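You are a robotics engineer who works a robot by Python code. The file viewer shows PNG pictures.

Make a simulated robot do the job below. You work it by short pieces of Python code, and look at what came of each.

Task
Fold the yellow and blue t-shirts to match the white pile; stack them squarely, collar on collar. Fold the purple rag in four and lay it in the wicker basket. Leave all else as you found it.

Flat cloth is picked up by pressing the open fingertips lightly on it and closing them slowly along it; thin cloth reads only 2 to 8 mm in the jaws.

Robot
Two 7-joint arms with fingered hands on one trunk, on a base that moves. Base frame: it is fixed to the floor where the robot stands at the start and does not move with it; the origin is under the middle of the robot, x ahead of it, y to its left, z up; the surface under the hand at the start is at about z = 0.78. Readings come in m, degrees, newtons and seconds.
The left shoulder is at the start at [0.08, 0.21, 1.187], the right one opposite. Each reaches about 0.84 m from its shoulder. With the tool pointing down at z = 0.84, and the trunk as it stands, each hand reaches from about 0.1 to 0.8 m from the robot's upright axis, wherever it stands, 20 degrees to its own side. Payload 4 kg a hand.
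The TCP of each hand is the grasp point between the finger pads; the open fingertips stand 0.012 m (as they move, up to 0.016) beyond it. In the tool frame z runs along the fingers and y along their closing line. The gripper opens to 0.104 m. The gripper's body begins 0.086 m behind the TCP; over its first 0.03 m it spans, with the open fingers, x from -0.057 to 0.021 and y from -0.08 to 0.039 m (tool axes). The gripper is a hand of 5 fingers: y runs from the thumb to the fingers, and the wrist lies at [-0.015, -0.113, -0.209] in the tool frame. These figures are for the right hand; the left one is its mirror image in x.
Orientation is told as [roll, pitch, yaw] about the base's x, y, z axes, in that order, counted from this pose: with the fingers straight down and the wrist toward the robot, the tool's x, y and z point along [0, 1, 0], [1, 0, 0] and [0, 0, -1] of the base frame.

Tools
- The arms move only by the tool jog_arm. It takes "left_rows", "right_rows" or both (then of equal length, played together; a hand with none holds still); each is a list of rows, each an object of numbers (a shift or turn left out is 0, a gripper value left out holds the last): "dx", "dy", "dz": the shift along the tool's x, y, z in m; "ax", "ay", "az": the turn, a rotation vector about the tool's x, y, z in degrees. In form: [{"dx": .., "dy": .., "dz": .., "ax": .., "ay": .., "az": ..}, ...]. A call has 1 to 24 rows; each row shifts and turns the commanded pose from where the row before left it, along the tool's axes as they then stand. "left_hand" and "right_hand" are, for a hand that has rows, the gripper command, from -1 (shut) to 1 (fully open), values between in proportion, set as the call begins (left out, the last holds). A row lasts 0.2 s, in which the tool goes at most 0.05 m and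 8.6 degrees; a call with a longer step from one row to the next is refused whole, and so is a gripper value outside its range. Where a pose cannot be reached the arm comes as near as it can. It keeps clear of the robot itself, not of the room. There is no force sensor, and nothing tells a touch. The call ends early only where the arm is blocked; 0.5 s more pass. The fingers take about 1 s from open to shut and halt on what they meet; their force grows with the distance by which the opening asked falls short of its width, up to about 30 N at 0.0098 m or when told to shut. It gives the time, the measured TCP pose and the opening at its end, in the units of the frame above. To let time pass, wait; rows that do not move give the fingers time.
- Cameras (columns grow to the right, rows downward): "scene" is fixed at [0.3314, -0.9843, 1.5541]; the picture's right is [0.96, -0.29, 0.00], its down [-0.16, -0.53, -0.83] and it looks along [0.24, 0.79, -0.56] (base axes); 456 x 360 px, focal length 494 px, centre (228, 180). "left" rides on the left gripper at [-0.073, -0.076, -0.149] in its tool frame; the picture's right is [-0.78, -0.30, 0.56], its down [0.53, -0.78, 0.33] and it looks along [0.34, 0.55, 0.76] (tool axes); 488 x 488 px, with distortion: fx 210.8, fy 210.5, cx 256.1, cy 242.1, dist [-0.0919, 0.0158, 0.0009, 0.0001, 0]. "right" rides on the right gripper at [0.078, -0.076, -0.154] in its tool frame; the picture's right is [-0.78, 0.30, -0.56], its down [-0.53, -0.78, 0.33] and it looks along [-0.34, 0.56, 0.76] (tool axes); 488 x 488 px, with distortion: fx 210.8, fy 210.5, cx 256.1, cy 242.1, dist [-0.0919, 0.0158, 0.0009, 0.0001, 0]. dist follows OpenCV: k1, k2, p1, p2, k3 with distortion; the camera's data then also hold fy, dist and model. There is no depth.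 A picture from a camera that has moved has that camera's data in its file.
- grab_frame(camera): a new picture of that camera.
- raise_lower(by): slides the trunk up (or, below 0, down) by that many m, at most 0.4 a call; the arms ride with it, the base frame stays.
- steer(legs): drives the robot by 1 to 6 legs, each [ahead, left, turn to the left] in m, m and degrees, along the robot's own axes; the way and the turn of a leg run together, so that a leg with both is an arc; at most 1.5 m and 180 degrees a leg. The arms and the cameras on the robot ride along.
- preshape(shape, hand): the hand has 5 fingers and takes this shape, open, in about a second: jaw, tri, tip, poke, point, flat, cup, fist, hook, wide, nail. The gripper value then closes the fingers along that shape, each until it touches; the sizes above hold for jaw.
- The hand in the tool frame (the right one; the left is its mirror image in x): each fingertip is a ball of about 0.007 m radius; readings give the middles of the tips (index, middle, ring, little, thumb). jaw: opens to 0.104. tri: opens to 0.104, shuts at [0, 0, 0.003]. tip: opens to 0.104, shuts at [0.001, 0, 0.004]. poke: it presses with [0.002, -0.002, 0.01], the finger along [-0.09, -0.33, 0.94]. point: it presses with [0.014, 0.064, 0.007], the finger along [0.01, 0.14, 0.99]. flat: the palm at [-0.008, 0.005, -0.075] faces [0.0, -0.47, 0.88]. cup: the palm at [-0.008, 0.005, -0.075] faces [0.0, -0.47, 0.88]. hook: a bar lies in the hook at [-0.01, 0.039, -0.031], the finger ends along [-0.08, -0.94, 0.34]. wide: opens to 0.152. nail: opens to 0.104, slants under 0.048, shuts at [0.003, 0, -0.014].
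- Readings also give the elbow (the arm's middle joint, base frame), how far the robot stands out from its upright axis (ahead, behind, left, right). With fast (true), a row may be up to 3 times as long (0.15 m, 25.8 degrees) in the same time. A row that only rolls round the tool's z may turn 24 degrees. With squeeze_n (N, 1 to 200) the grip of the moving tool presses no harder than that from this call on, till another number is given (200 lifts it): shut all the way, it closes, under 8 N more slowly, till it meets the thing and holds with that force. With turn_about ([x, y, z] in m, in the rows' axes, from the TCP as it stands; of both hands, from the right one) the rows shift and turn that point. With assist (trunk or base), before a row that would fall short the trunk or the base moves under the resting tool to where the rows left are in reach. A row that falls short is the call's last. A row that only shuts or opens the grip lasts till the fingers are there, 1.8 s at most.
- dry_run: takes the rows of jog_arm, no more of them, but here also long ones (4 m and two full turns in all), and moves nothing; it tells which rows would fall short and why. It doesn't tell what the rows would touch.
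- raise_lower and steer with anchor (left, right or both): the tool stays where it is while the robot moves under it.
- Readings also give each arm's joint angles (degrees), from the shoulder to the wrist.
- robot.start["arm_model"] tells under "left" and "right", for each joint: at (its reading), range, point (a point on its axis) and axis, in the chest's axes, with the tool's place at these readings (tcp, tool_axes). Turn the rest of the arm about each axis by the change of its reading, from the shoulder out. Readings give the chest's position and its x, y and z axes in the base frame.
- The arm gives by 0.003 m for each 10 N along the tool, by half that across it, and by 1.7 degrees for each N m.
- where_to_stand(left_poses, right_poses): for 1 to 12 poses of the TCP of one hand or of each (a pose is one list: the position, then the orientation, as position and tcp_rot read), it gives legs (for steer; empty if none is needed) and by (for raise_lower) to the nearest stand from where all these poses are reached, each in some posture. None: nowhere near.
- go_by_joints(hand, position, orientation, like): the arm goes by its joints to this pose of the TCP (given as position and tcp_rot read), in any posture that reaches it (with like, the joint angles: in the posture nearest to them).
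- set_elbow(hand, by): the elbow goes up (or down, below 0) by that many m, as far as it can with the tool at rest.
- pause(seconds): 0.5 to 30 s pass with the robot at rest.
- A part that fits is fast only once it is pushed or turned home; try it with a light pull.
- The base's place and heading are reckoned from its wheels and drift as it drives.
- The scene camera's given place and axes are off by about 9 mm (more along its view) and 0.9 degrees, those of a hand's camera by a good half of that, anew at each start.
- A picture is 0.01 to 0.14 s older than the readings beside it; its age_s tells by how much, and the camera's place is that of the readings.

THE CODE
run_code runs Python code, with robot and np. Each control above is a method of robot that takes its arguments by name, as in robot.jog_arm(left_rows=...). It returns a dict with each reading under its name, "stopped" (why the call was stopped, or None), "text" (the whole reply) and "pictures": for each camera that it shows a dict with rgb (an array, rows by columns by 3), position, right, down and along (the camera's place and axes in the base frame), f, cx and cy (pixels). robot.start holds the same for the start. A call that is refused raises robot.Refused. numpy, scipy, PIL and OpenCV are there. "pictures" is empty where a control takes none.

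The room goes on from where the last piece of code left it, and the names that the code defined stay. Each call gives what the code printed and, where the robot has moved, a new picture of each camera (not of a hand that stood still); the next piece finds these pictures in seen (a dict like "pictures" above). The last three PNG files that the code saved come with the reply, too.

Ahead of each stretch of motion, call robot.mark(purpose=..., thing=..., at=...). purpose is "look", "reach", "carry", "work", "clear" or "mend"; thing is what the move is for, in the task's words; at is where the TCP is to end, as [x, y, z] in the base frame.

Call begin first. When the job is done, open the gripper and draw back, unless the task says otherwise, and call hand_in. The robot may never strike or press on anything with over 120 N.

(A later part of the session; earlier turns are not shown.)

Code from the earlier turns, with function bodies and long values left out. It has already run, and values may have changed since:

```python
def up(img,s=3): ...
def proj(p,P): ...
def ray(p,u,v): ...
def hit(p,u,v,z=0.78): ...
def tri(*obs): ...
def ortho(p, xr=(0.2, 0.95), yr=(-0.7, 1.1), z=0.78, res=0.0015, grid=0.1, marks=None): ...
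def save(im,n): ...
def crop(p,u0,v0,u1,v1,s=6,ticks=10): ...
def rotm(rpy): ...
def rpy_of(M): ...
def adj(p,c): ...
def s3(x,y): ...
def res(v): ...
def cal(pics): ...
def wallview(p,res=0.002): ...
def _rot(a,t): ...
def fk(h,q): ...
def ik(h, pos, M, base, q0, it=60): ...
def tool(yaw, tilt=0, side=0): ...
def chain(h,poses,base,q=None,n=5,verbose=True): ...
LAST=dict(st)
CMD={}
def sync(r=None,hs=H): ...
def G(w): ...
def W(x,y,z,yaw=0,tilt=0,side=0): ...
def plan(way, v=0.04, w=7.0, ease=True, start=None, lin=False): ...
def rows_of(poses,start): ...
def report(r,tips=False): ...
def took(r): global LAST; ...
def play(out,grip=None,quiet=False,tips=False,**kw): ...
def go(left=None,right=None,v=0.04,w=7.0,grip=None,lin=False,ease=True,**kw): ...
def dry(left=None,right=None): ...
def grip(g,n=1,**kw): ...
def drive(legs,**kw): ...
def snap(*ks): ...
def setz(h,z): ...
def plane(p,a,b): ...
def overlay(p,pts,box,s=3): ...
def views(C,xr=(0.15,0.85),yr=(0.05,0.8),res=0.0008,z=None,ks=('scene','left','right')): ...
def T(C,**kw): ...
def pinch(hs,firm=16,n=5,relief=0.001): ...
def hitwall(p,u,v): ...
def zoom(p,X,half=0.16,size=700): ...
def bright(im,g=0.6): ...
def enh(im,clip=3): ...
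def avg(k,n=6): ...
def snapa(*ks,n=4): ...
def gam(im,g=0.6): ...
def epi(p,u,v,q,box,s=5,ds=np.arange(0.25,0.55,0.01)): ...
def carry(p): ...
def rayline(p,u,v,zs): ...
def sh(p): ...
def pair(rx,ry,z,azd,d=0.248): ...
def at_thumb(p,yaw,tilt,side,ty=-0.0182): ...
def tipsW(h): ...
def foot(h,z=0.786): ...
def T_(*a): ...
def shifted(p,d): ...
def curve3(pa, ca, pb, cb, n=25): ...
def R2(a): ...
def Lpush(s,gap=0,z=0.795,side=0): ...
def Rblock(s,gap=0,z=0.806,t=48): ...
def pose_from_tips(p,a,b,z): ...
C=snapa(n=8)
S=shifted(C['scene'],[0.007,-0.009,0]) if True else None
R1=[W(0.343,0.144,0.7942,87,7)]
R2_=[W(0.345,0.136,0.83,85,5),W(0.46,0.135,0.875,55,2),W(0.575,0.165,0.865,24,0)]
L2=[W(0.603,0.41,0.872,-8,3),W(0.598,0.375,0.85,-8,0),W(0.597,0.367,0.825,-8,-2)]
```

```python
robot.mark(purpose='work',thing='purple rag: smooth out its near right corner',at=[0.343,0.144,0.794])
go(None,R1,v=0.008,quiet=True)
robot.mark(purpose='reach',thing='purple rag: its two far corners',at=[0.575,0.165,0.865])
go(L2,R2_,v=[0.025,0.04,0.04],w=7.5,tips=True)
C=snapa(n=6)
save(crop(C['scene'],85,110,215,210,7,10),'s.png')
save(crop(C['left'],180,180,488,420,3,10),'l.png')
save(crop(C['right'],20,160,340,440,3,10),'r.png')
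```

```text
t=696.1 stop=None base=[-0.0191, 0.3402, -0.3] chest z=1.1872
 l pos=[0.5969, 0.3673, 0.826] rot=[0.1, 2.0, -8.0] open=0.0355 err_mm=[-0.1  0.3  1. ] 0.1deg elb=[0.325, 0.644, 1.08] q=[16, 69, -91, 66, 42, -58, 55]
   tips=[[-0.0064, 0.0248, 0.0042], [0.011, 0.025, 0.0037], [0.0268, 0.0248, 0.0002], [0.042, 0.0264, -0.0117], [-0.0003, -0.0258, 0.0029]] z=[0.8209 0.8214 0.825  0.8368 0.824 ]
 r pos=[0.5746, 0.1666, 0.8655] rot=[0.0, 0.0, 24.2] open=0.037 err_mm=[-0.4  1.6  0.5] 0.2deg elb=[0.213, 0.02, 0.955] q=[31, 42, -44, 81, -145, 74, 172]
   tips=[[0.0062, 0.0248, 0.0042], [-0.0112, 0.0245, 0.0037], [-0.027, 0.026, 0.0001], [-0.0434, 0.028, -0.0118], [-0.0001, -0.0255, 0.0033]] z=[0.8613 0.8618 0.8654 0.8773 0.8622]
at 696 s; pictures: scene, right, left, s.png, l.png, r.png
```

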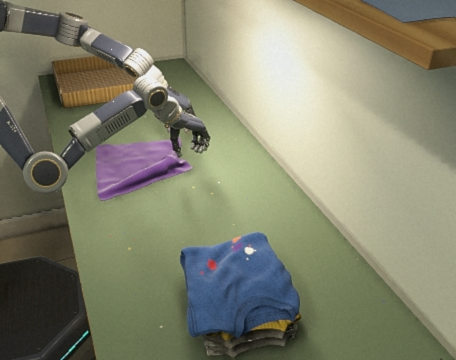

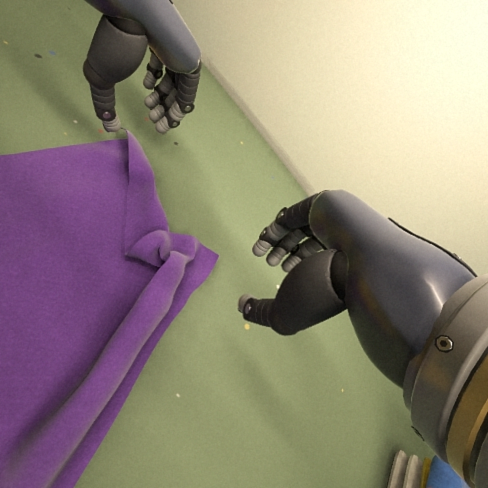

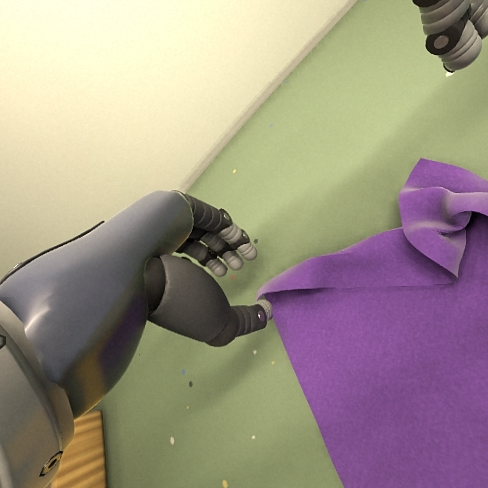

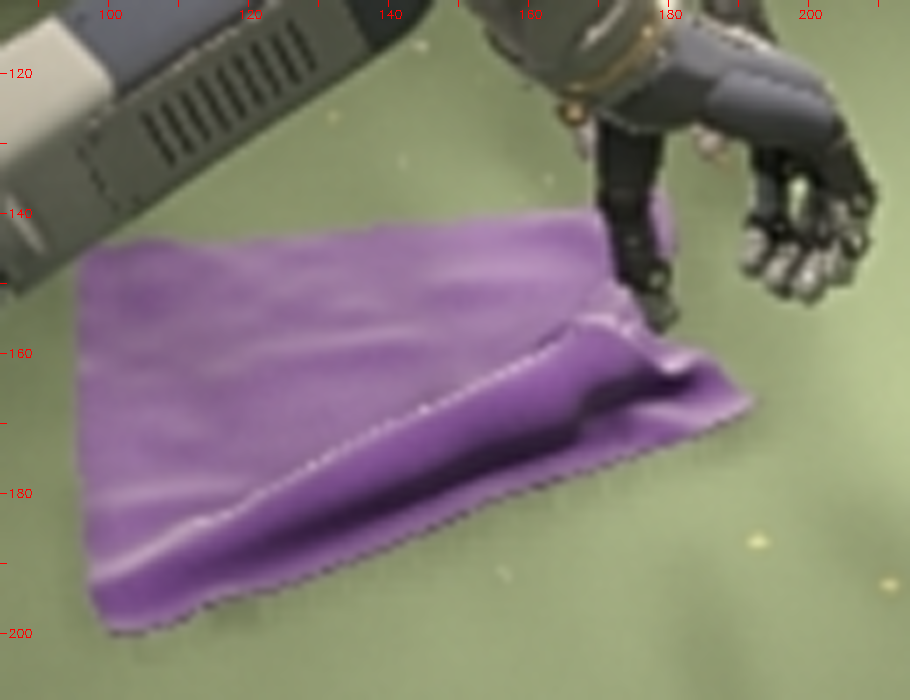

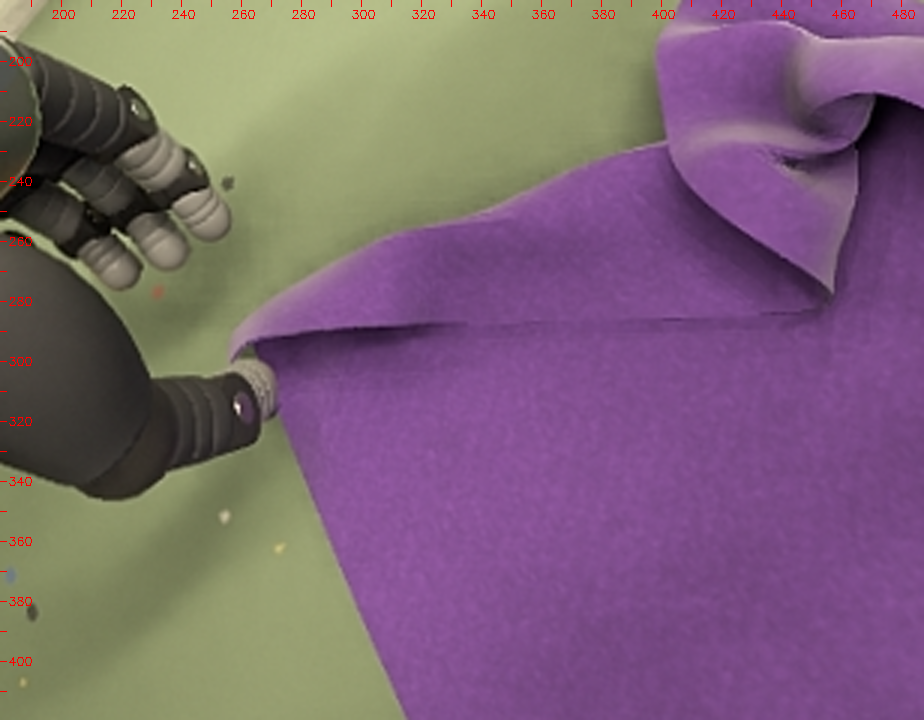

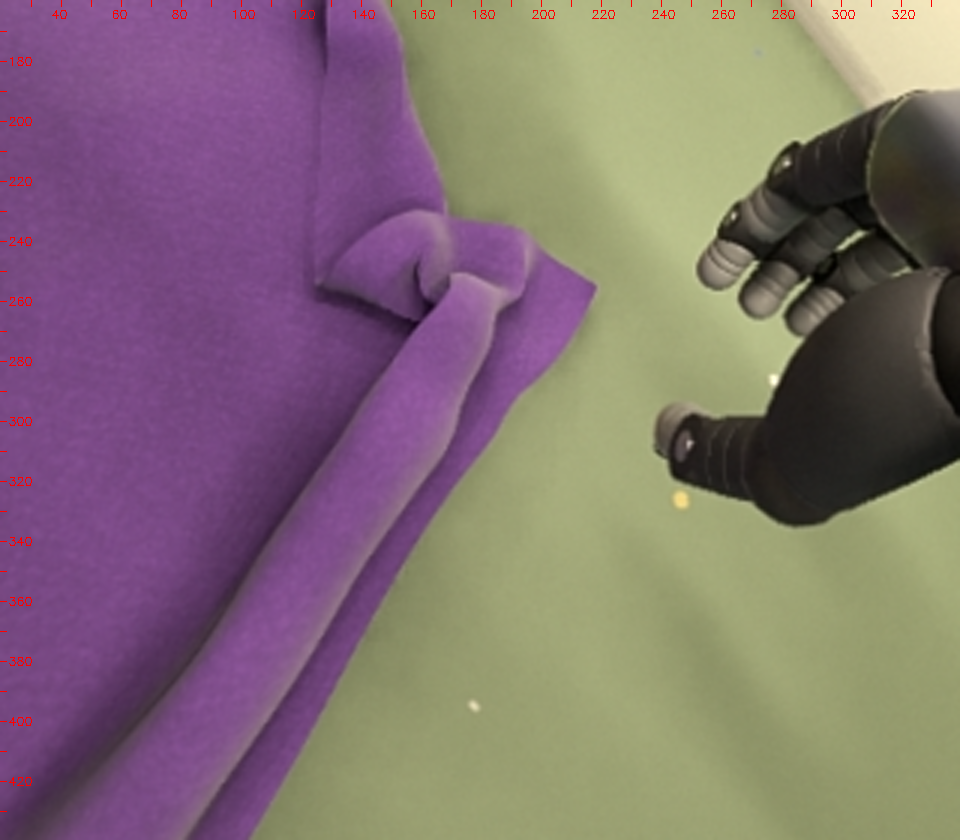

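```python
print('A',T(C,l=(421,158),r=(218.5,255.5)))
print('D',T(C,l=(257,299),r=(125,128)))
print('kink',T(C,l=(457,281),r=(125,255)))
save(ortho(C['right'],(0.40,0.68),(0.08,0.44),0.784,0.0004,0.02),'o.png')
save(ortho(C['left'],(0.40,0.68),(0.08,0.44),0.784,0.0004,0.02),'o2.png')
print(LAST['text'])
RR=[W(0.575,0.195,0.7925,24,0),W(0.59,0.10,0.7925,20,0),W(0.57,0.11,0.86,20,10),W(0.47,0.115,0.90,20,20),W(0.37,0.125,0.85,20,30),W(0.355,0.125,0.80,20,30)]
dry(None,RR)
chain('right',[(0.575,0.195,0.7925,24,0,0),(0.59,0.10,0.7925,20,0,0),(0.57,0.11,0.86,20,10,0),(0.47,0.115,0.90,20,20,0),(0.37,0.125,0.85,20,30,0),(0.355,0.125,0.80,20,30,0)],(-0.019,0.34,-0.3,1.187),[31, 42, -44, 81, -145, 74, 172])
```

```text
A (array([0.6008, 0.1949, 0.7887]), [0.0, 0.0])
D (array([0.5953, 0.3834, 0.7942]), [0.0022, 0.0022])
kink (array([0.5161, 0.2505, 0.7918]), [0.001, 0.001])
t: 696.1
left_position: [0.5969, 0.3673, 0.826]
left_tcp_rot: [0.1, 2.0, -8.0]
left_opening: 0.0355
left_shape: jaw
left_fingertips: [[-0.0064, 0.0248, 0.0042], [0.011, 0.025, 0.0037], [0.0268, 0.0248, 0.0002], [0.042, 0.0264, -0.0117], [-0.0003, -0.0258, 0.0029]]
left_joint angles: [15.9, 69.0, -90.6, 66.5, 42.4, -58.1, 54.8]
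left_elbow: [0.325, 0.644, 1.08]
right_position: [0.5746, 0.1666, 0.8655]
right_tcp_rot: [0.0, 0.0, 24.2]
right_opening: 0.037
right_shape: jaw
right_fingertips: [[0.0062, 0.0248, 0.0042], [-0.0112, 0.0245, 0.0037], [-0.027, 0.026, 0.0001], [-0.0434, 0.028, -0.0118], [-0.0001, -0.0255, 0.0033]]
right_joint angles: [30.9, 41.9, -44.4, 80.8, -145.1, 73.7, 172.3]
right_elbow: [0.213, 0.02, 0.955]
left joints allow a turn about the tool's z of: [90.0, -80.0]
right joints allow a turn about the tool's z of: [0.0, -90.0]
trunk travel left (down, up): [-0.562, 0.278]
robot x, y, heading: [-0.0191, 0.3402, -0.3]
stands out: [0.68, 0.27, 0.37, 0.39]
chest position: [-0.0171, 0.3403, 1.1872]
chest axes: [[1.0, -0.0056, -0.0032], [0.0056, 1.0, 0.0001], [0.0032, -0.0001, 1.0]]
every row is in reach
right fingertips at the last pose, as now bent (base frame): [[0.374, 0.14, 0.809], [0.38, 0.124, 0.809], [0.385, 0.108, 0.813], [0.386, 0.092, 0.825], [0.334, 0.119, 0.785]]
r [ 0.57  0.2   0.79 24.    0.    0.  ] err 0.000 [  26.   34.  -43.   74. -151.   63.  171.] elb [0.2  0.05 0.93] wr [0.48 0.13 1.  ]
r [ 0.59  0.1   0.79 20.    0.    0.  ] err 0.000 [  34.   37.  -40.   69. -145.   63.  161.] elb [0.2  0.02 0.94] wr [0.49 0.05 1.  ]
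r [ 0.57  0.11  0.86 20.   10.    0.  ] err 0.000 [  40.   31.  -39.   87. -145.   66.  161.] elb [0.16 0.03 0.92] wr [0.44 0.05 1.05]
r [ 0.47  0.12  0.9  20.   20.    0.  ] err 0.000 [  55.    8.  -38.  114. -144.   72.  149.] elb [0.07 0.1  0.89] wr [0.31 0.04 1.06]
r [ 0.37  0.12  0.85 20.   30.    0.  ] err 0.000 [  64.  -27.  -19.  121. -124.   73.  103.] elb [-0.01  0.27  0.93] wr [0.18 0.04 0.97]
r [ 0.36  0.12  0.8  20.   30.    0.  ] err 0.000 [  65.  -30.  -14.  113. -119.   71.   91.] elb [-0.01  0.28  0.94] wr [0.17 0.04 0.92]
at 696 s; pictures: scene, o.png, o2.png
```

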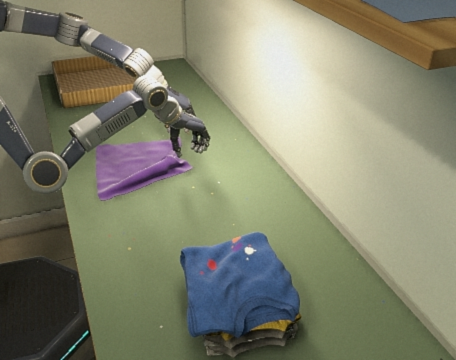

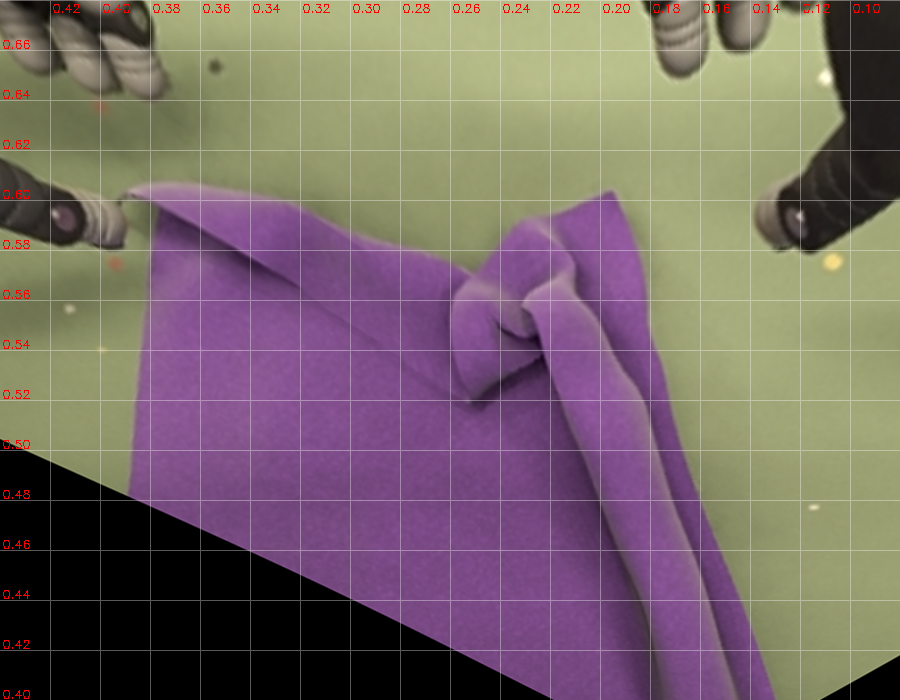

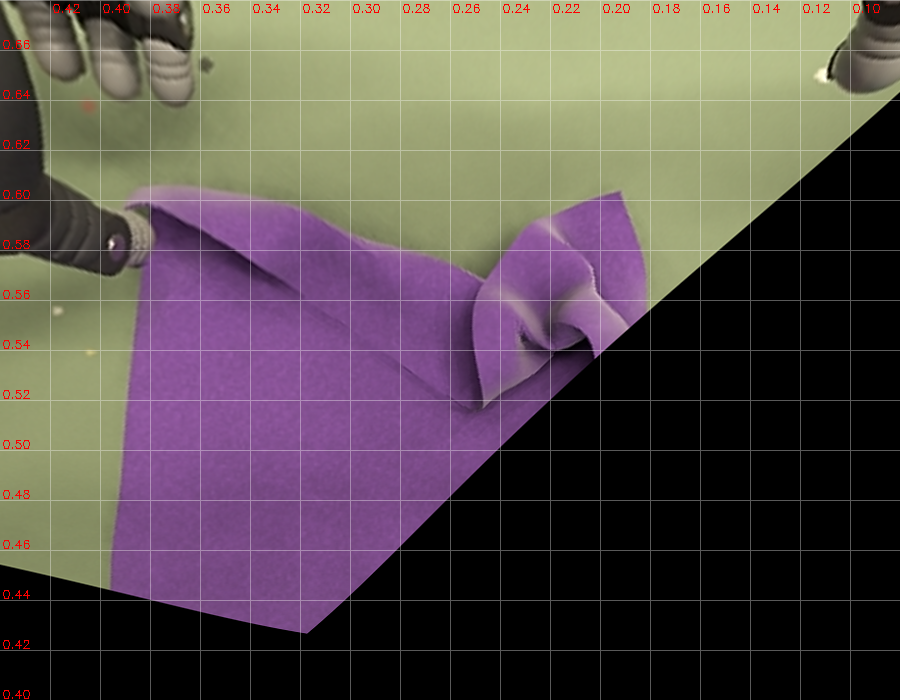

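```python
PL=W(0.595,0.364,0.7918,-8,0)
PR=W(0.564,0.1875,0.7955,25,-8)
dry([PL,PL],[PR,W(0.576,0.098,0.7955,22,-8)])
robot.mark(purpose='reach',thing='purple rag: its two far corners',at=[0.595,0.364,0.792])
go([W(0.596,0.365,0.803,-8,-1),PL],[W(0.565,0.183,0.81,25,-7),PR],v=[0.02,0.008],tips=True)
C=snapa(n=4)
save(crop(C['left'],180,180,400,380,4,10),'l.png')
save(crop(C['right'],100,100,340,380,3,10),'r.png')
```

```text
every row is in reach
left fingertips at the last pose, as now bent (base frame): [[0.619, 0.355, 0.789], [0.621, 0.372, 0.789], [0.623, 0.387, 0.793], [0.627, 0.402, 0.805], [0.569, 0.368, 0.79]]
right fingertips at the last pose, as now bent (base frame): [[0.595, 0.113, 0.789], [0.602, 0.098, 0.789], [0.609, 0.083, 0.793], [0.618, 0.07, 0.804], [0.551, 0.089, 0.797]]
t=697.7 stop=None base=[-0.0192, 0.3402, -0.3] chest z=1.1874
 l pos=[0.5952, 0.3644, 0.7931] rot=[-0.3, 0.2, -8.0] open=0.0355 err_mm=[0.2 0.4 1.3] 0.4deg elb=[0.317, 0.641, 1.061] q=[16, 65, -92, 65, 36, -54, 58]
   tips=[[-0.0064, 0.0248, 0.0042], [0.011, 0.025, 0.0037], [0.0268, 0.0248, 0.0002], [0.042, 0.0264, -0.0117], [-0.0003, -0.0258, 0.0029]] z=[0.7888 0.7893 0.7927 0.8045 0.7903]
 r pos=[0.5634, 0.1889, 0.7956] rot=[-0.1, 7.6, 24.9] open=0.037 err_mm=[-0.6  1.4  0.1] 0.4deg elb=[0.215, 0.041, 0.947] q=[25, 40, -45, 72, -149, 71, 173]
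   tips=[[0.0062, 0.0248, 0.0042], [-0.0112, 0.0245, 0.0037], [-0.027, 0.026, 0.0001], [-0.0434, 0.028, -0.0118], [-0.0001, -0.0255, 0.0033]] z=[0.7881 0.7887 0.7921 0.8037 0.7957]
at 698 s; pictures: scene, right, left, l.png, r.png
```

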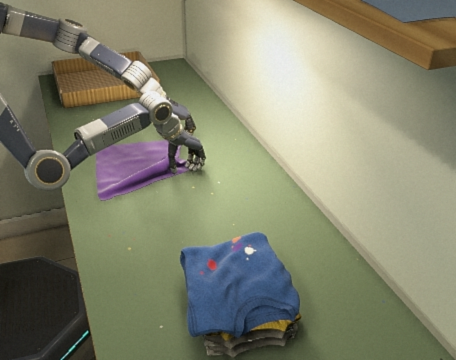

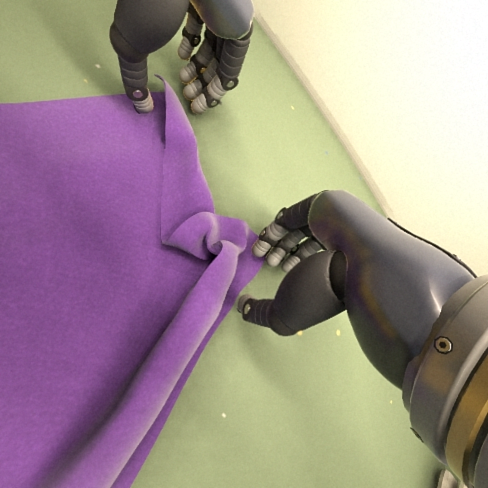

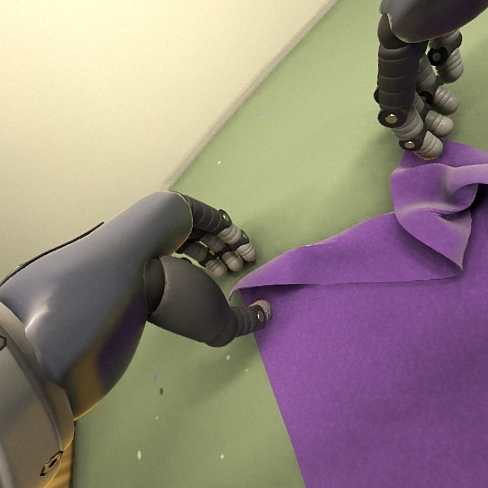

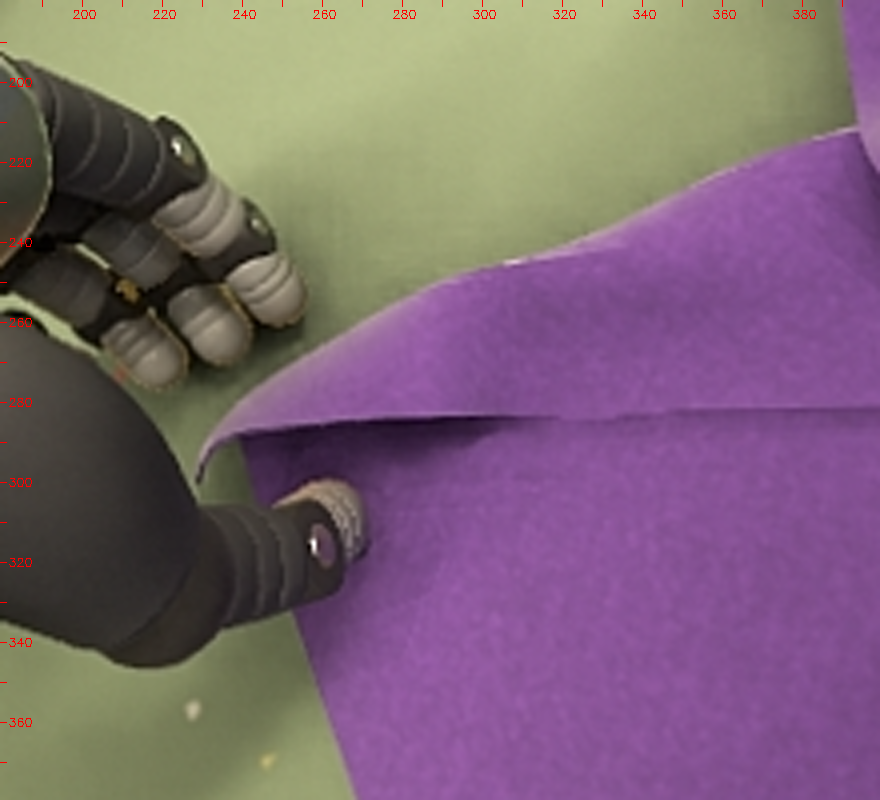

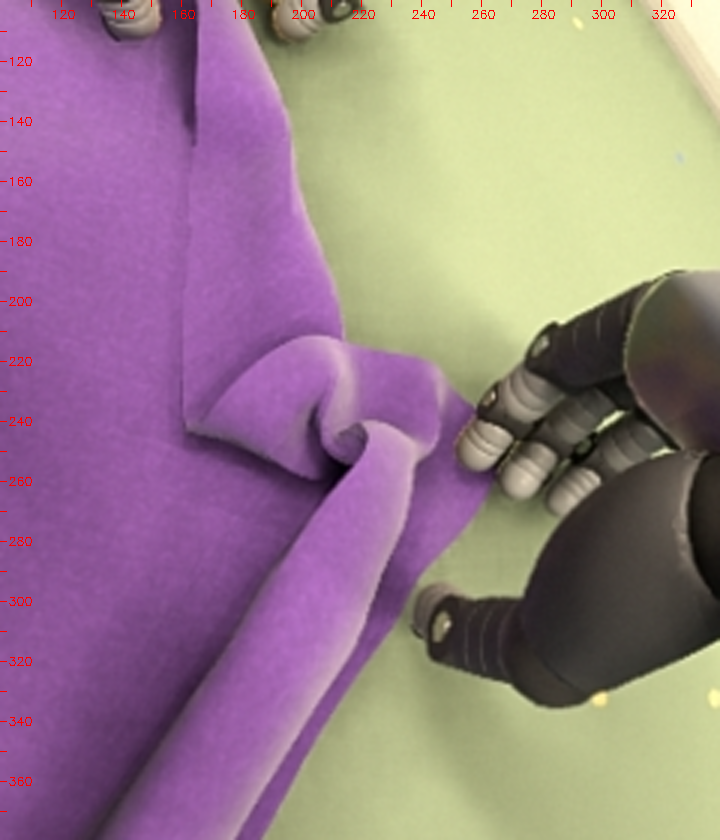

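```python
robot.mark(purpose='reach',thing='purple rag: pinch its far left corner',at=[0.595,0.364,0.792])
play({'left':[PL]*7},{'left':0},squeeze_n=7.5,tips=True)
robot.mark(purpose='work',thing='purple rag: draw the pleat flat',at=[0.572,0.14,0.795])
go(None,[W(0.571,0.145,0.7948,24,-8)],v=0.009,tips=True)
C=snapa(n=4)
save(crop(C['left'],180,120,488,400,3,10),'l.png')
save(crop(C['right'],0,0,340,400,2,10),'r.png')
```

```text
t=699.9 stop=None base=[-0.0192, 0.3402, -0.3] chest z=1.1874
 l pos=[0.595, 0.3643, 0.7933] rot=[-0.3, 0.3, -8.0] open=0.0 err_mm=[0.  0.3 1.5] 0.4deg elb=[0.317, 0.641, 1.061] q=[16, 65, -92, 65, 37, -54, 58]
   tips=[[-0.0065, 0.0041, 0.004], [0.011, 0.0013, 0.0045], [0.027, -0.0004, -0.001], [0.0433, 0.0027, -0.0113], [0.0004, -0.0094, 0.0037]] z=[0.7893 0.7887 0.7942 0.8044 0.7896]
 r pos=[0.5634, 0.1887, 0.7956] rot=[-0.1, 7.6, 24.9] open=0.037 err_mm=[-0.6  1.2  0.1] 0.4deg elb=[0.215, 0.041, 0.947] q=[25, 40, -45, 72, -149, 71, 173]
   tips=[[0.0062, 0.0248, 0.0042], [-0.0112, 0.0245, 0.0037], [-0.027, 0.026, 0.0001], [-0.0434, 0.028, -0.0118], [-0.0001, -0.0255, 0.0033]] z=[0.7881 0.7887 0.7921 0.8037 0.7957]
t=701.8 stop=None base=[-0.0192, 0.3402, -0.3] chest z=1.1874
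 l pos=[0.595, 0.3643, 0.7933] rot=[-0.3, 0.3, -8.0] open=0.0 err_mm=[0.  0.3 1.5] 0.4deg elb=[0.317, 0.641, 1.061] q=[16, 65, -92, 65, 37, -54, 58]
   tips=[[-0.0065, 0.0041, 0.004], [0.011, 0.0013, 0.0045], [0.027, -0.0004, -0.001], [0.0433, 0.0027, -0.0113], [0.0004, -0.0094, 0.0037]] z=[0.7893 0.7887 0.7942 0.8044 0.7896]
 r pos=[0.5703, 0.1458, 0.7948] rot=[-0.3, 8.0, 23.8] open=0.037 err_mm=[-0.7  0.8  0. ] 0.3deg elb=[0.213, 0.03, 0.95] q=[28, 40, -43, 69, -147, 71, 168]
   tips=[[0.0062, 0.0248, 0.0042], [-0.0112, 0.0245, 0.0037], [-0.027, 0.026, 0.0001], [-0.0434, 0.028, -0.0118], [-0.0001, -0.0255, 0.0033]] z=[0.7872 0.7878 0.7912 0.8028 0.7951]
at 704 s; pictures: scene, right, left, l.png, r.png
```

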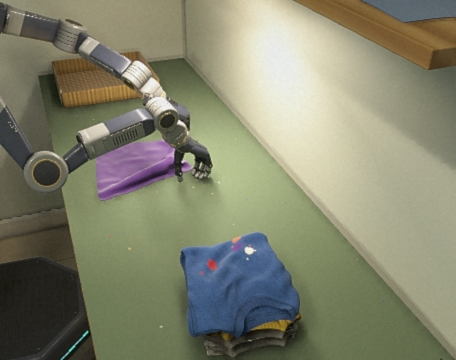

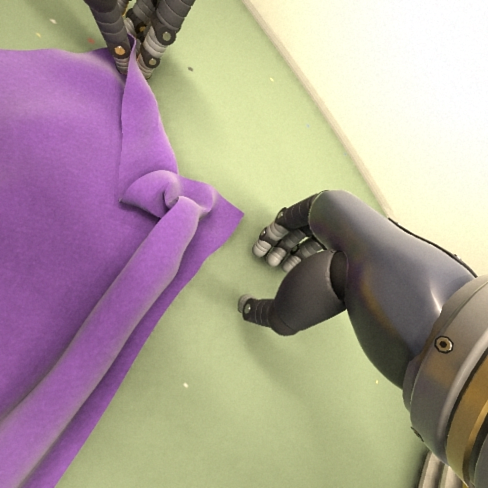

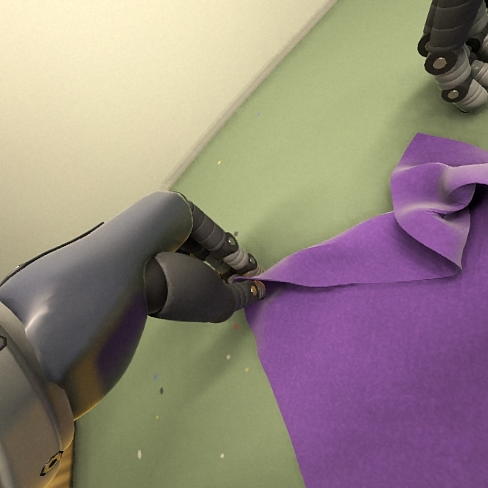

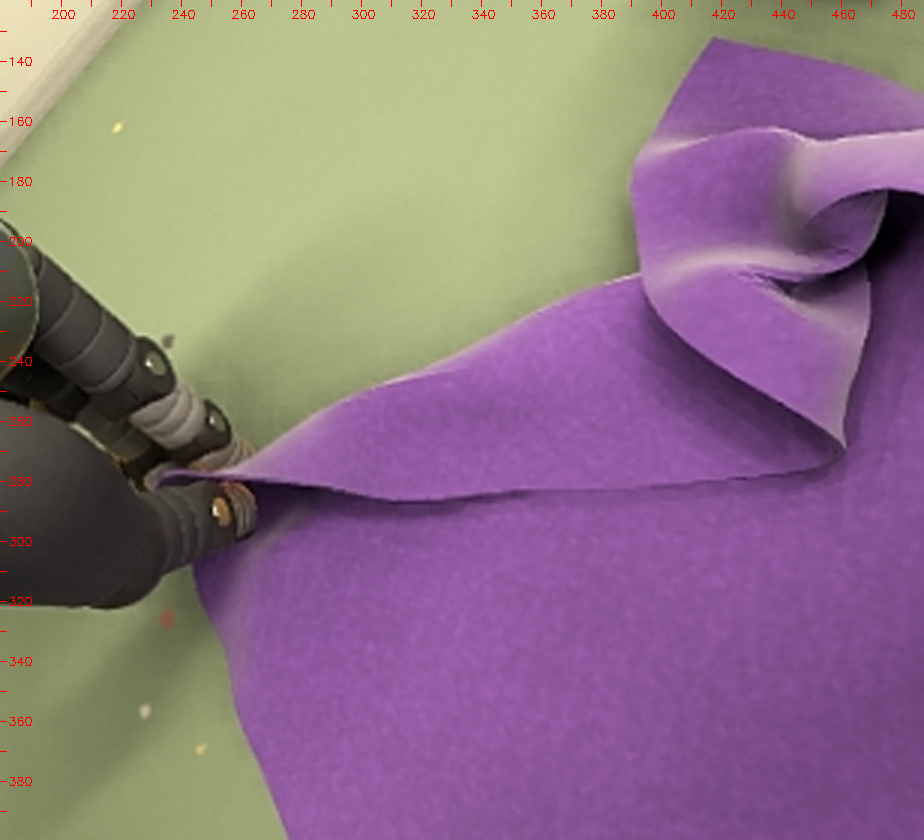

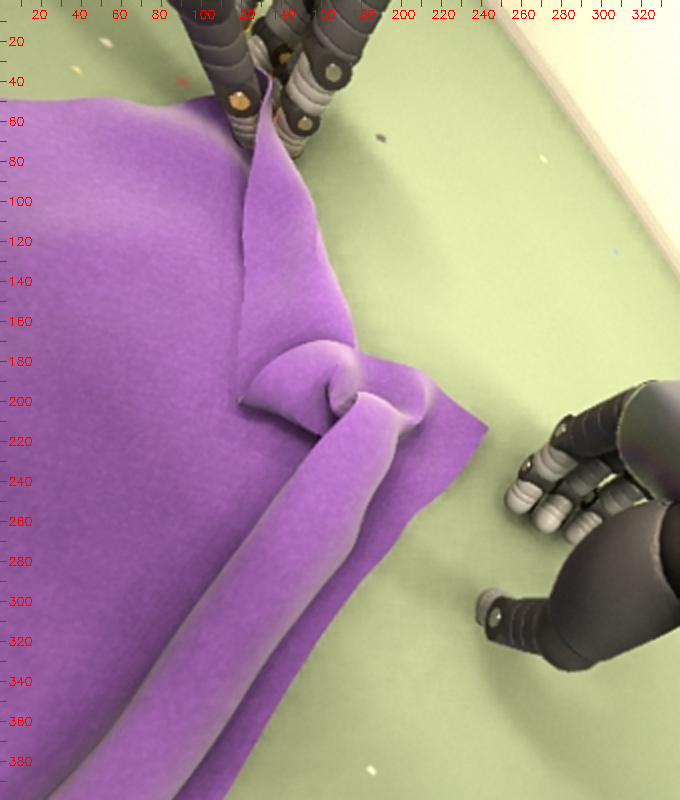

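```python
print('A',T(C,l=(417.5,132),r=(242.5,213)))
print('crest edge',T(C,l=(393,172),r=(209,184)))
print('crest end',T(C,l=(444,164),r=(207,209)))
print('top2 edge',T(C,l=(394,217),r=(163,170)))
print('D',T(C,l=(232,281),r=(124,32)))
save(ortho(C['right'],(0.48,0.64),(0.13,0.29),0.782,0.0002,0.01),'o.png')
print(hit(shifted(C['scene'],[0.007,-0.009,0]),100,199.5,0.783))
```

```text
A (array([0.6006, 0.1944, 0.7896]), [0.001, 0.001])
crest edge (array([0.5853, 0.2307, 0.7952]), [0.0012, 0.0012])
crest end (array([0.5655, 0.2124, 0.8013]), [0.0001, 0.0001])
top2 edge (array([0.5574, 0.255 , 0.7997]), [0.0026, 0.0026])
D (array([0.5903, 0.3669, 0.8127]), [0.0021, 0.0021])
[0.33315133 0.10988001 0.783     ]
at 704 s; pictures: o.png
```

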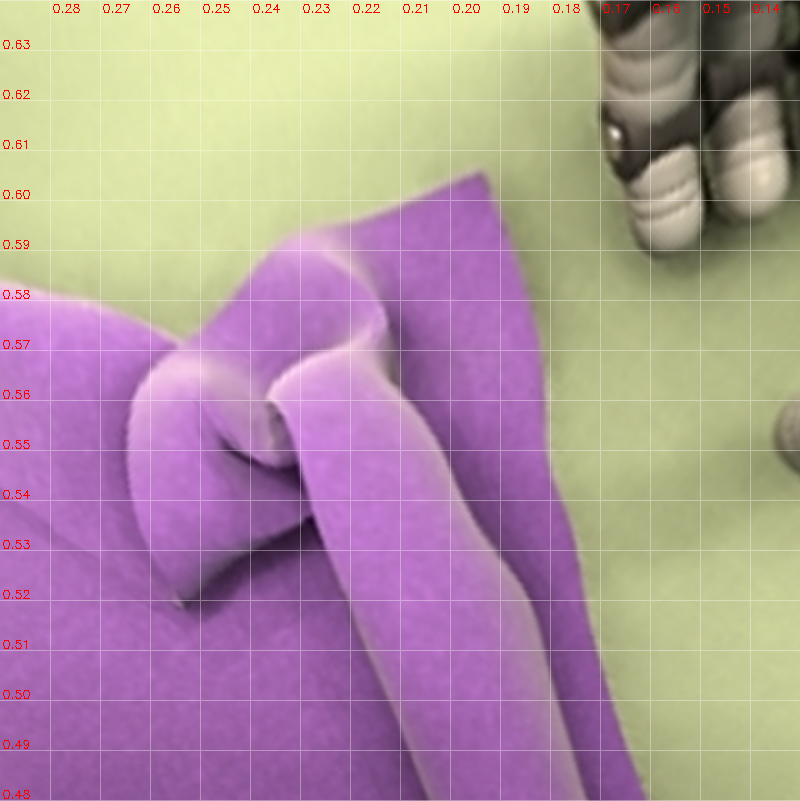

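```python
PR=W(0.560,0.1905,0.7928,25,-8,-4)
dry(None,[W(0.563,0.175,0.812,25,-8,-2),PR,W(0.573,0.10,0.7928,22,-8,-4)])
robot.mark(purpose='mend',thing='purple rag: press its far right corner again',at=[0.560,0.1905,0.793])
go(None,[W(0.567,0.158,0.808,24,-8,-1),W(0.5605,0.188,0.808,25,-8,-4),PR],v=[0.02,0.02,0.008],tips=True)
robot.mark(purpose='work',thing='purple rag: draw the pleat flat',at=[0.566,0.155,0.793])
go(None,[W(0.566,0.155,0.7925,24,-8,-4)],v=0.008,tips=True)
C=snapa(n=4)
save(crop(C['left'],180,80,488,400,3,10),'l.png')
save(crop(C['right'],0,0,340,400,2,10),'r.png')
```

```text
every row is in reach
right fingertips at the last pose, as now bent (base frame): [[0.592, 0.115, 0.786], [0.599, 0.1, 0.787], [0.606, 0.086, 0.792], [0.615, 0.073, 0.805], [0.548, 0.091, 0.794]]
t=705.2 stop=None base=[-0.0191, 0.3402, -0.3] chest z=1.1873
 l pos=[0.5948, 0.3645, 0.7935] rot=[-0.3, 0.2, -8.0] open=0.0 err_mm=[-0.2  0.5  1.7] 0.4deg elb=[0.317, 0.641, 1.061] q=[16, 65, -92, 65, 37, -54, 58]
   tips=[[-0.0065, 0.0041, 0.004], [0.011, 0.0013, 0.0045], [0.027, -0.0004, -0.001], [0.0433, 0.0027, -0.0113], [0.0004, -0.0094, 0.0037]] z=[0.7895 0.7889 0.7944 0.8046 0.7898]
 r pos=[0.5593, 0.1918, 0.7947] rot=[-4.1, 7.9, 25.1] open=0.0374 err_mm=[-0.7  1.3  1.9] 0.2deg elb=[0.209, 0.056, 0.938] q=[21, 37, -41, 74, -156, 73, 172]
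   tips=[[0.006, 0.0245, 0.0035], [-0.0112, 0.0245, 0.0037], [-0.027, 0.026, 0.0001], [-0.0434, 0.028, -0.0118], [-0.0001, -0.0255, 0.0033]] z=[0.7874 0.7885 0.7929 0.8056 0.795 ]
t=707.0 stop=None base=[-0.0192, 0.3402, -0.3] chest z=1.1872
 l pos=[0.5948, 0.3646, 0.7934] rot=[-0.3, 0.2, -8.0] open=0.0 err_mm=[-0.2  0.6  1.6] 0.4deg elb=[0.317, 0.641, 1.061] q=[16, 65, -92, 65, 37, -54, 58]
   tips=[[-0.0065, 0.0041, 0.004], [0.011, 0.0013, 0.0045], [0.027, -0.0004, -0.001], [0.0433, 0.0027, -0.0113], [0.0004, -0.0094, 0.0037]] z=[0.7894 0.7888 0.7943 0.8045 0.7897]
 r pos=[0.5651, 0.1578, 0.7947] rot=[-4.0, 7.8, 24.2] open=0.0366 err_mm=[-0.9  2.8  2.2] 0.3deg elb=[0.206, 0.047, 0.939] q=[25, 37, -40, 73, -155, 72, 168]
   tips=[[0.0058, 0.0244, 0.0037], [-0.0112, 0.0245, 0.0037], [-0.027, 0.026, 0.0001], [-0.0434, 0.028, -0.0118], [-0.0001, -0.0255, 0.0033]] z=[0.7873 0.7885 0.7929 0.8056 0.7949]
at 707 s; pictures: scene, right, l.png, r.png
```

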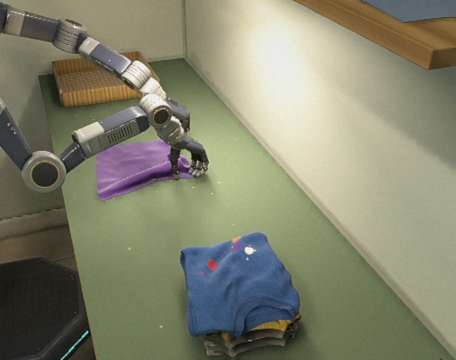

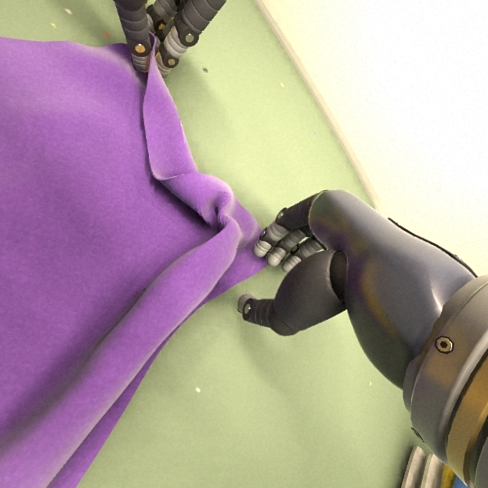

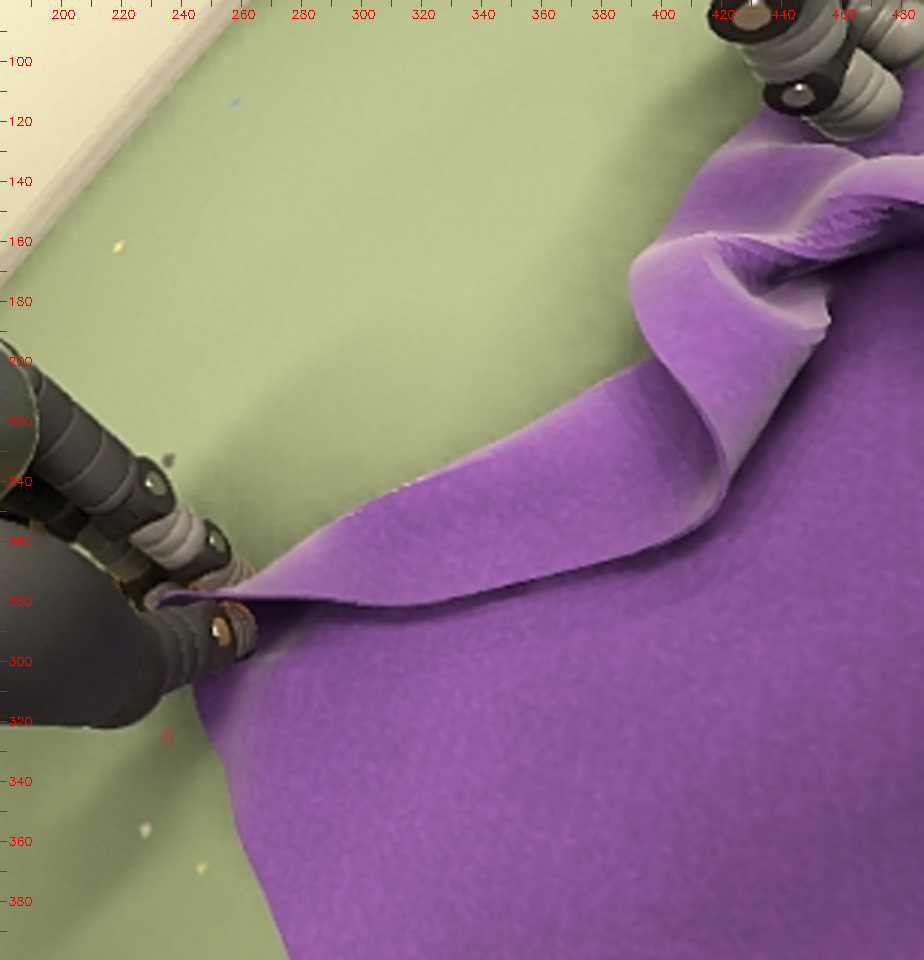

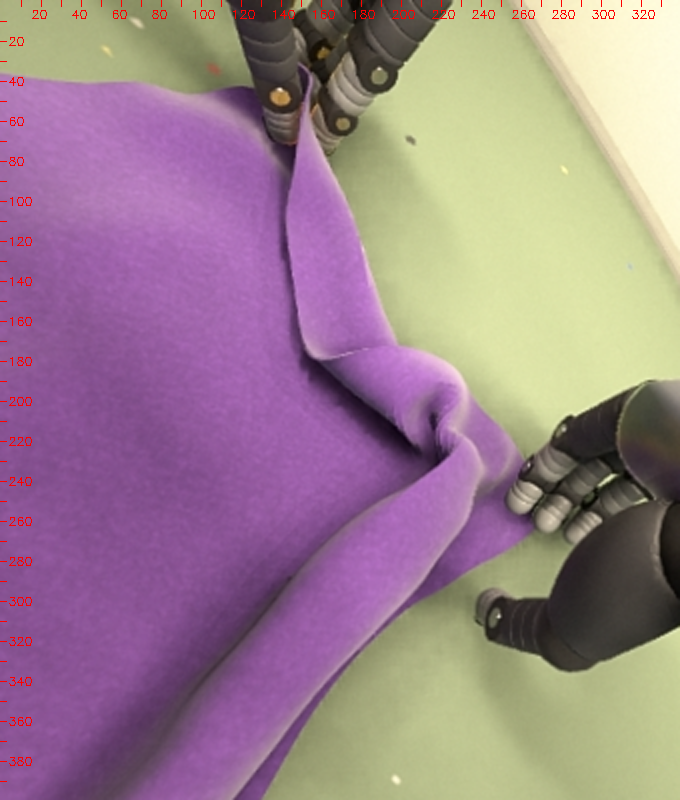

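```python
robot.mark(purpose='work',thing='purple rag: draw the pleat flat',at=[0.578,0.105,0.793])
go(None,[W(0.578,0.105,0.7925,22,-8,-4)],v=0.009,tips=True)
C=snapa(n=4)
save(crop(C['left'],180,40,488,400,3,10),'l.png')
save(crop(C['right'],0,0,340,488,2,10),'r.png')
save(crop(C['scene'],85,110,225,210,7,10),'s.png')
```

```text
t=708.9 stop=None base=[-0.0192, 0.3402, -0.3] chest z=1.1872
 l pos=[0.5947, 0.3646, 0.7934] rot=[-0.3, 0.2, -8.0] open=0.0 err_mm=[-0.3  0.6  1.6] 0.4deg elb=[0.317, 0.641, 1.061] q=[16, 65, -92, 65, 37, -54, 58]
   tips=[[-0.0065, 0.0041, 0.004], [0.011, 0.0013, 0.0045], [0.027, -0.0004, -0.001], [0.0433, 0.0027, -0.0113], [0.0004, -0.0094, 0.0037]] z=[0.7894 0.7888 0.7943 0.8045 0.7897]
 r pos=[0.5767, 0.1077, 0.7948] rot=[-3.8, 7.7, 22.1] open=0.0363 err_mm=[-1.3  2.7  2.3] 0.4deg elb=[0.208, 0.034, 0.945] q=[28, 39, -38, 69, -152, 72, 163]
   tips=[[0.0058, 0.0244, 0.0037], [-0.0112, 0.0245, 0.0037], [-0.027, 0.026, 0.0001], [-0.0434, 0.028, -0.0118], [-0.0001, -0.0255, 0.0033]] z=[0.7875 0.7886 0.793  0.8056 0.795 ]
at 709 s; pictures: scene, right, l.png, r.png, s.png
```

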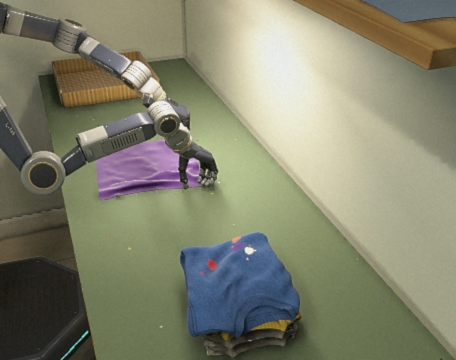

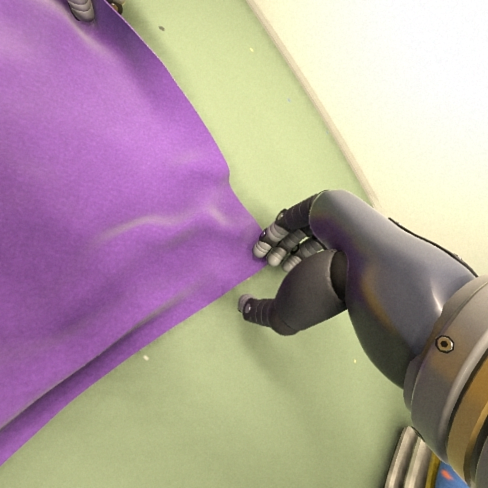

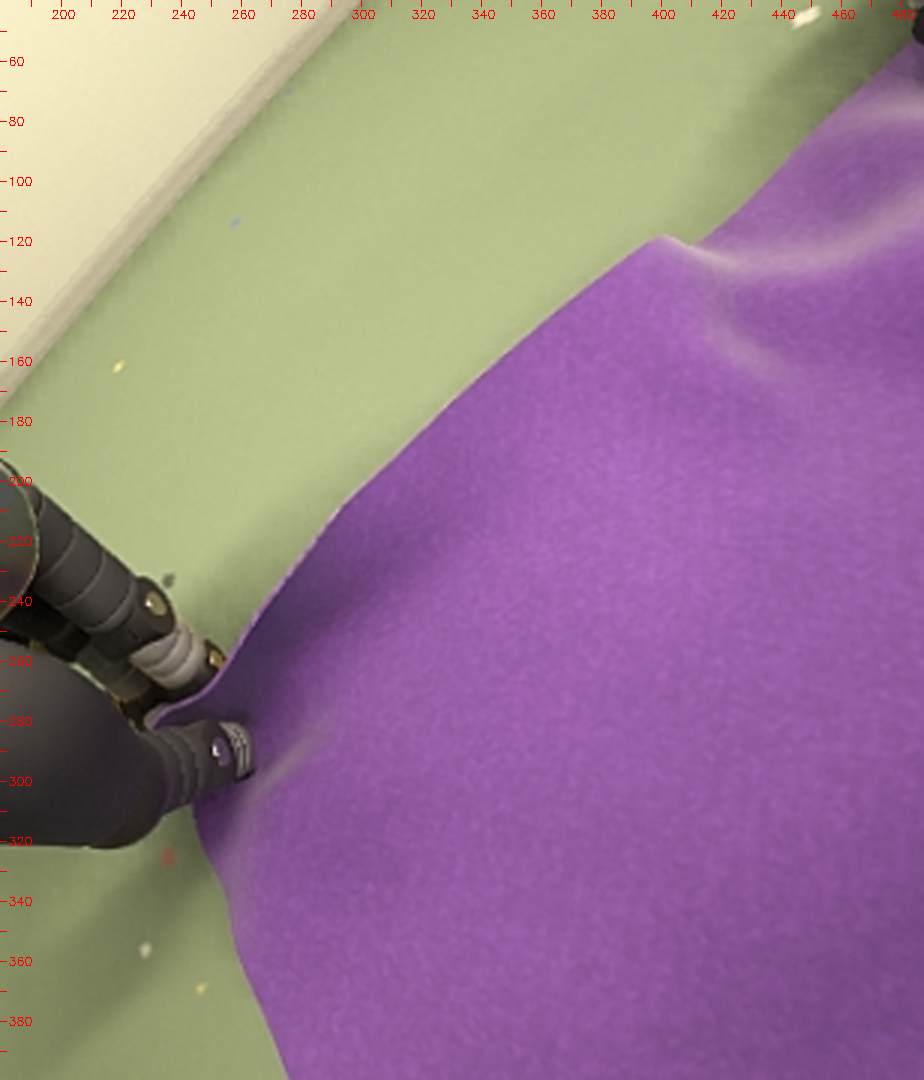

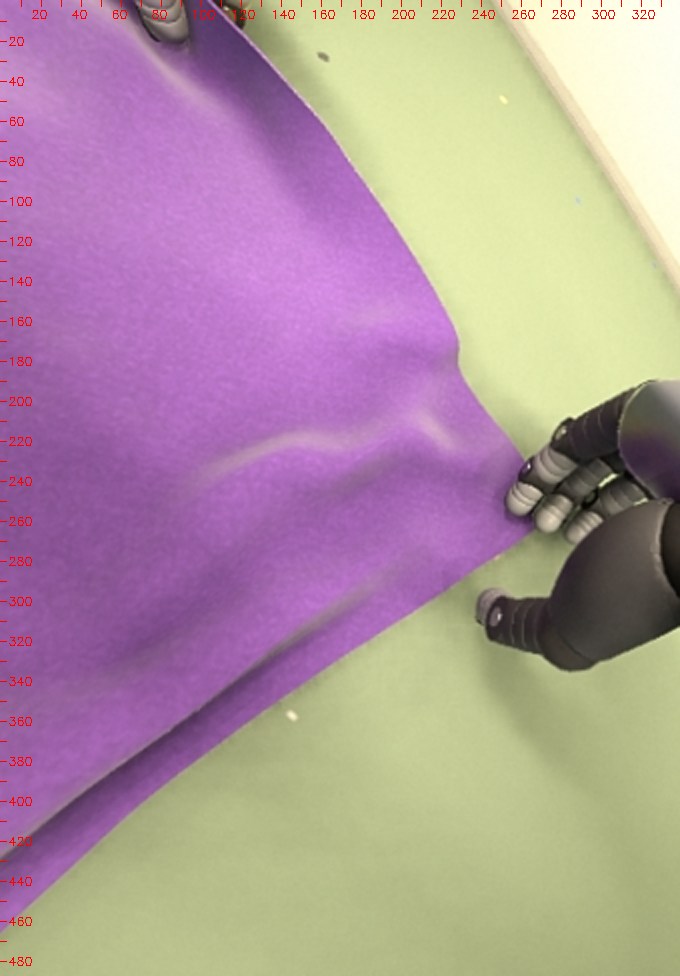

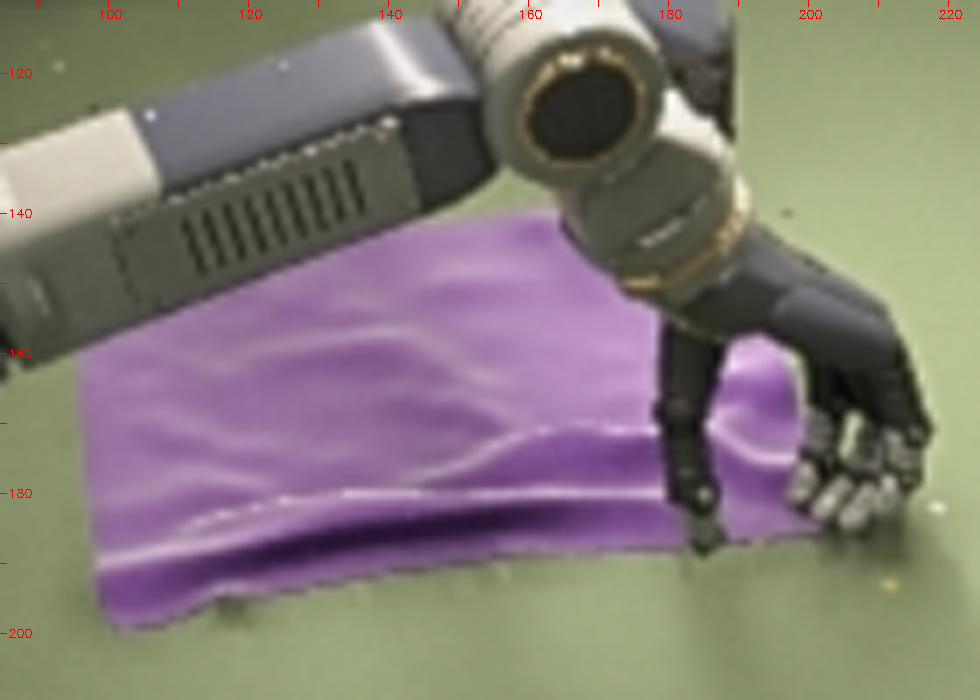

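```python
save(ortho(C['right'],(0.38,0.68),(0.05,0.42),0.781,0.0004,0.02),'o.png')
S=shifted(C['scene'],[0.007,-0.009,0])
save(ortho(S,(0.28,0.68),(0.03,0.45),0.782,0.0005,0.05),'s.png')
print(T(C,l=(400,118),r=(228,172)))
```

```text
(array([0.6167, 0.1932, 0.7932]), [0.0017, 0.0017])
at 709 s; pictures: o.png, s.png
```

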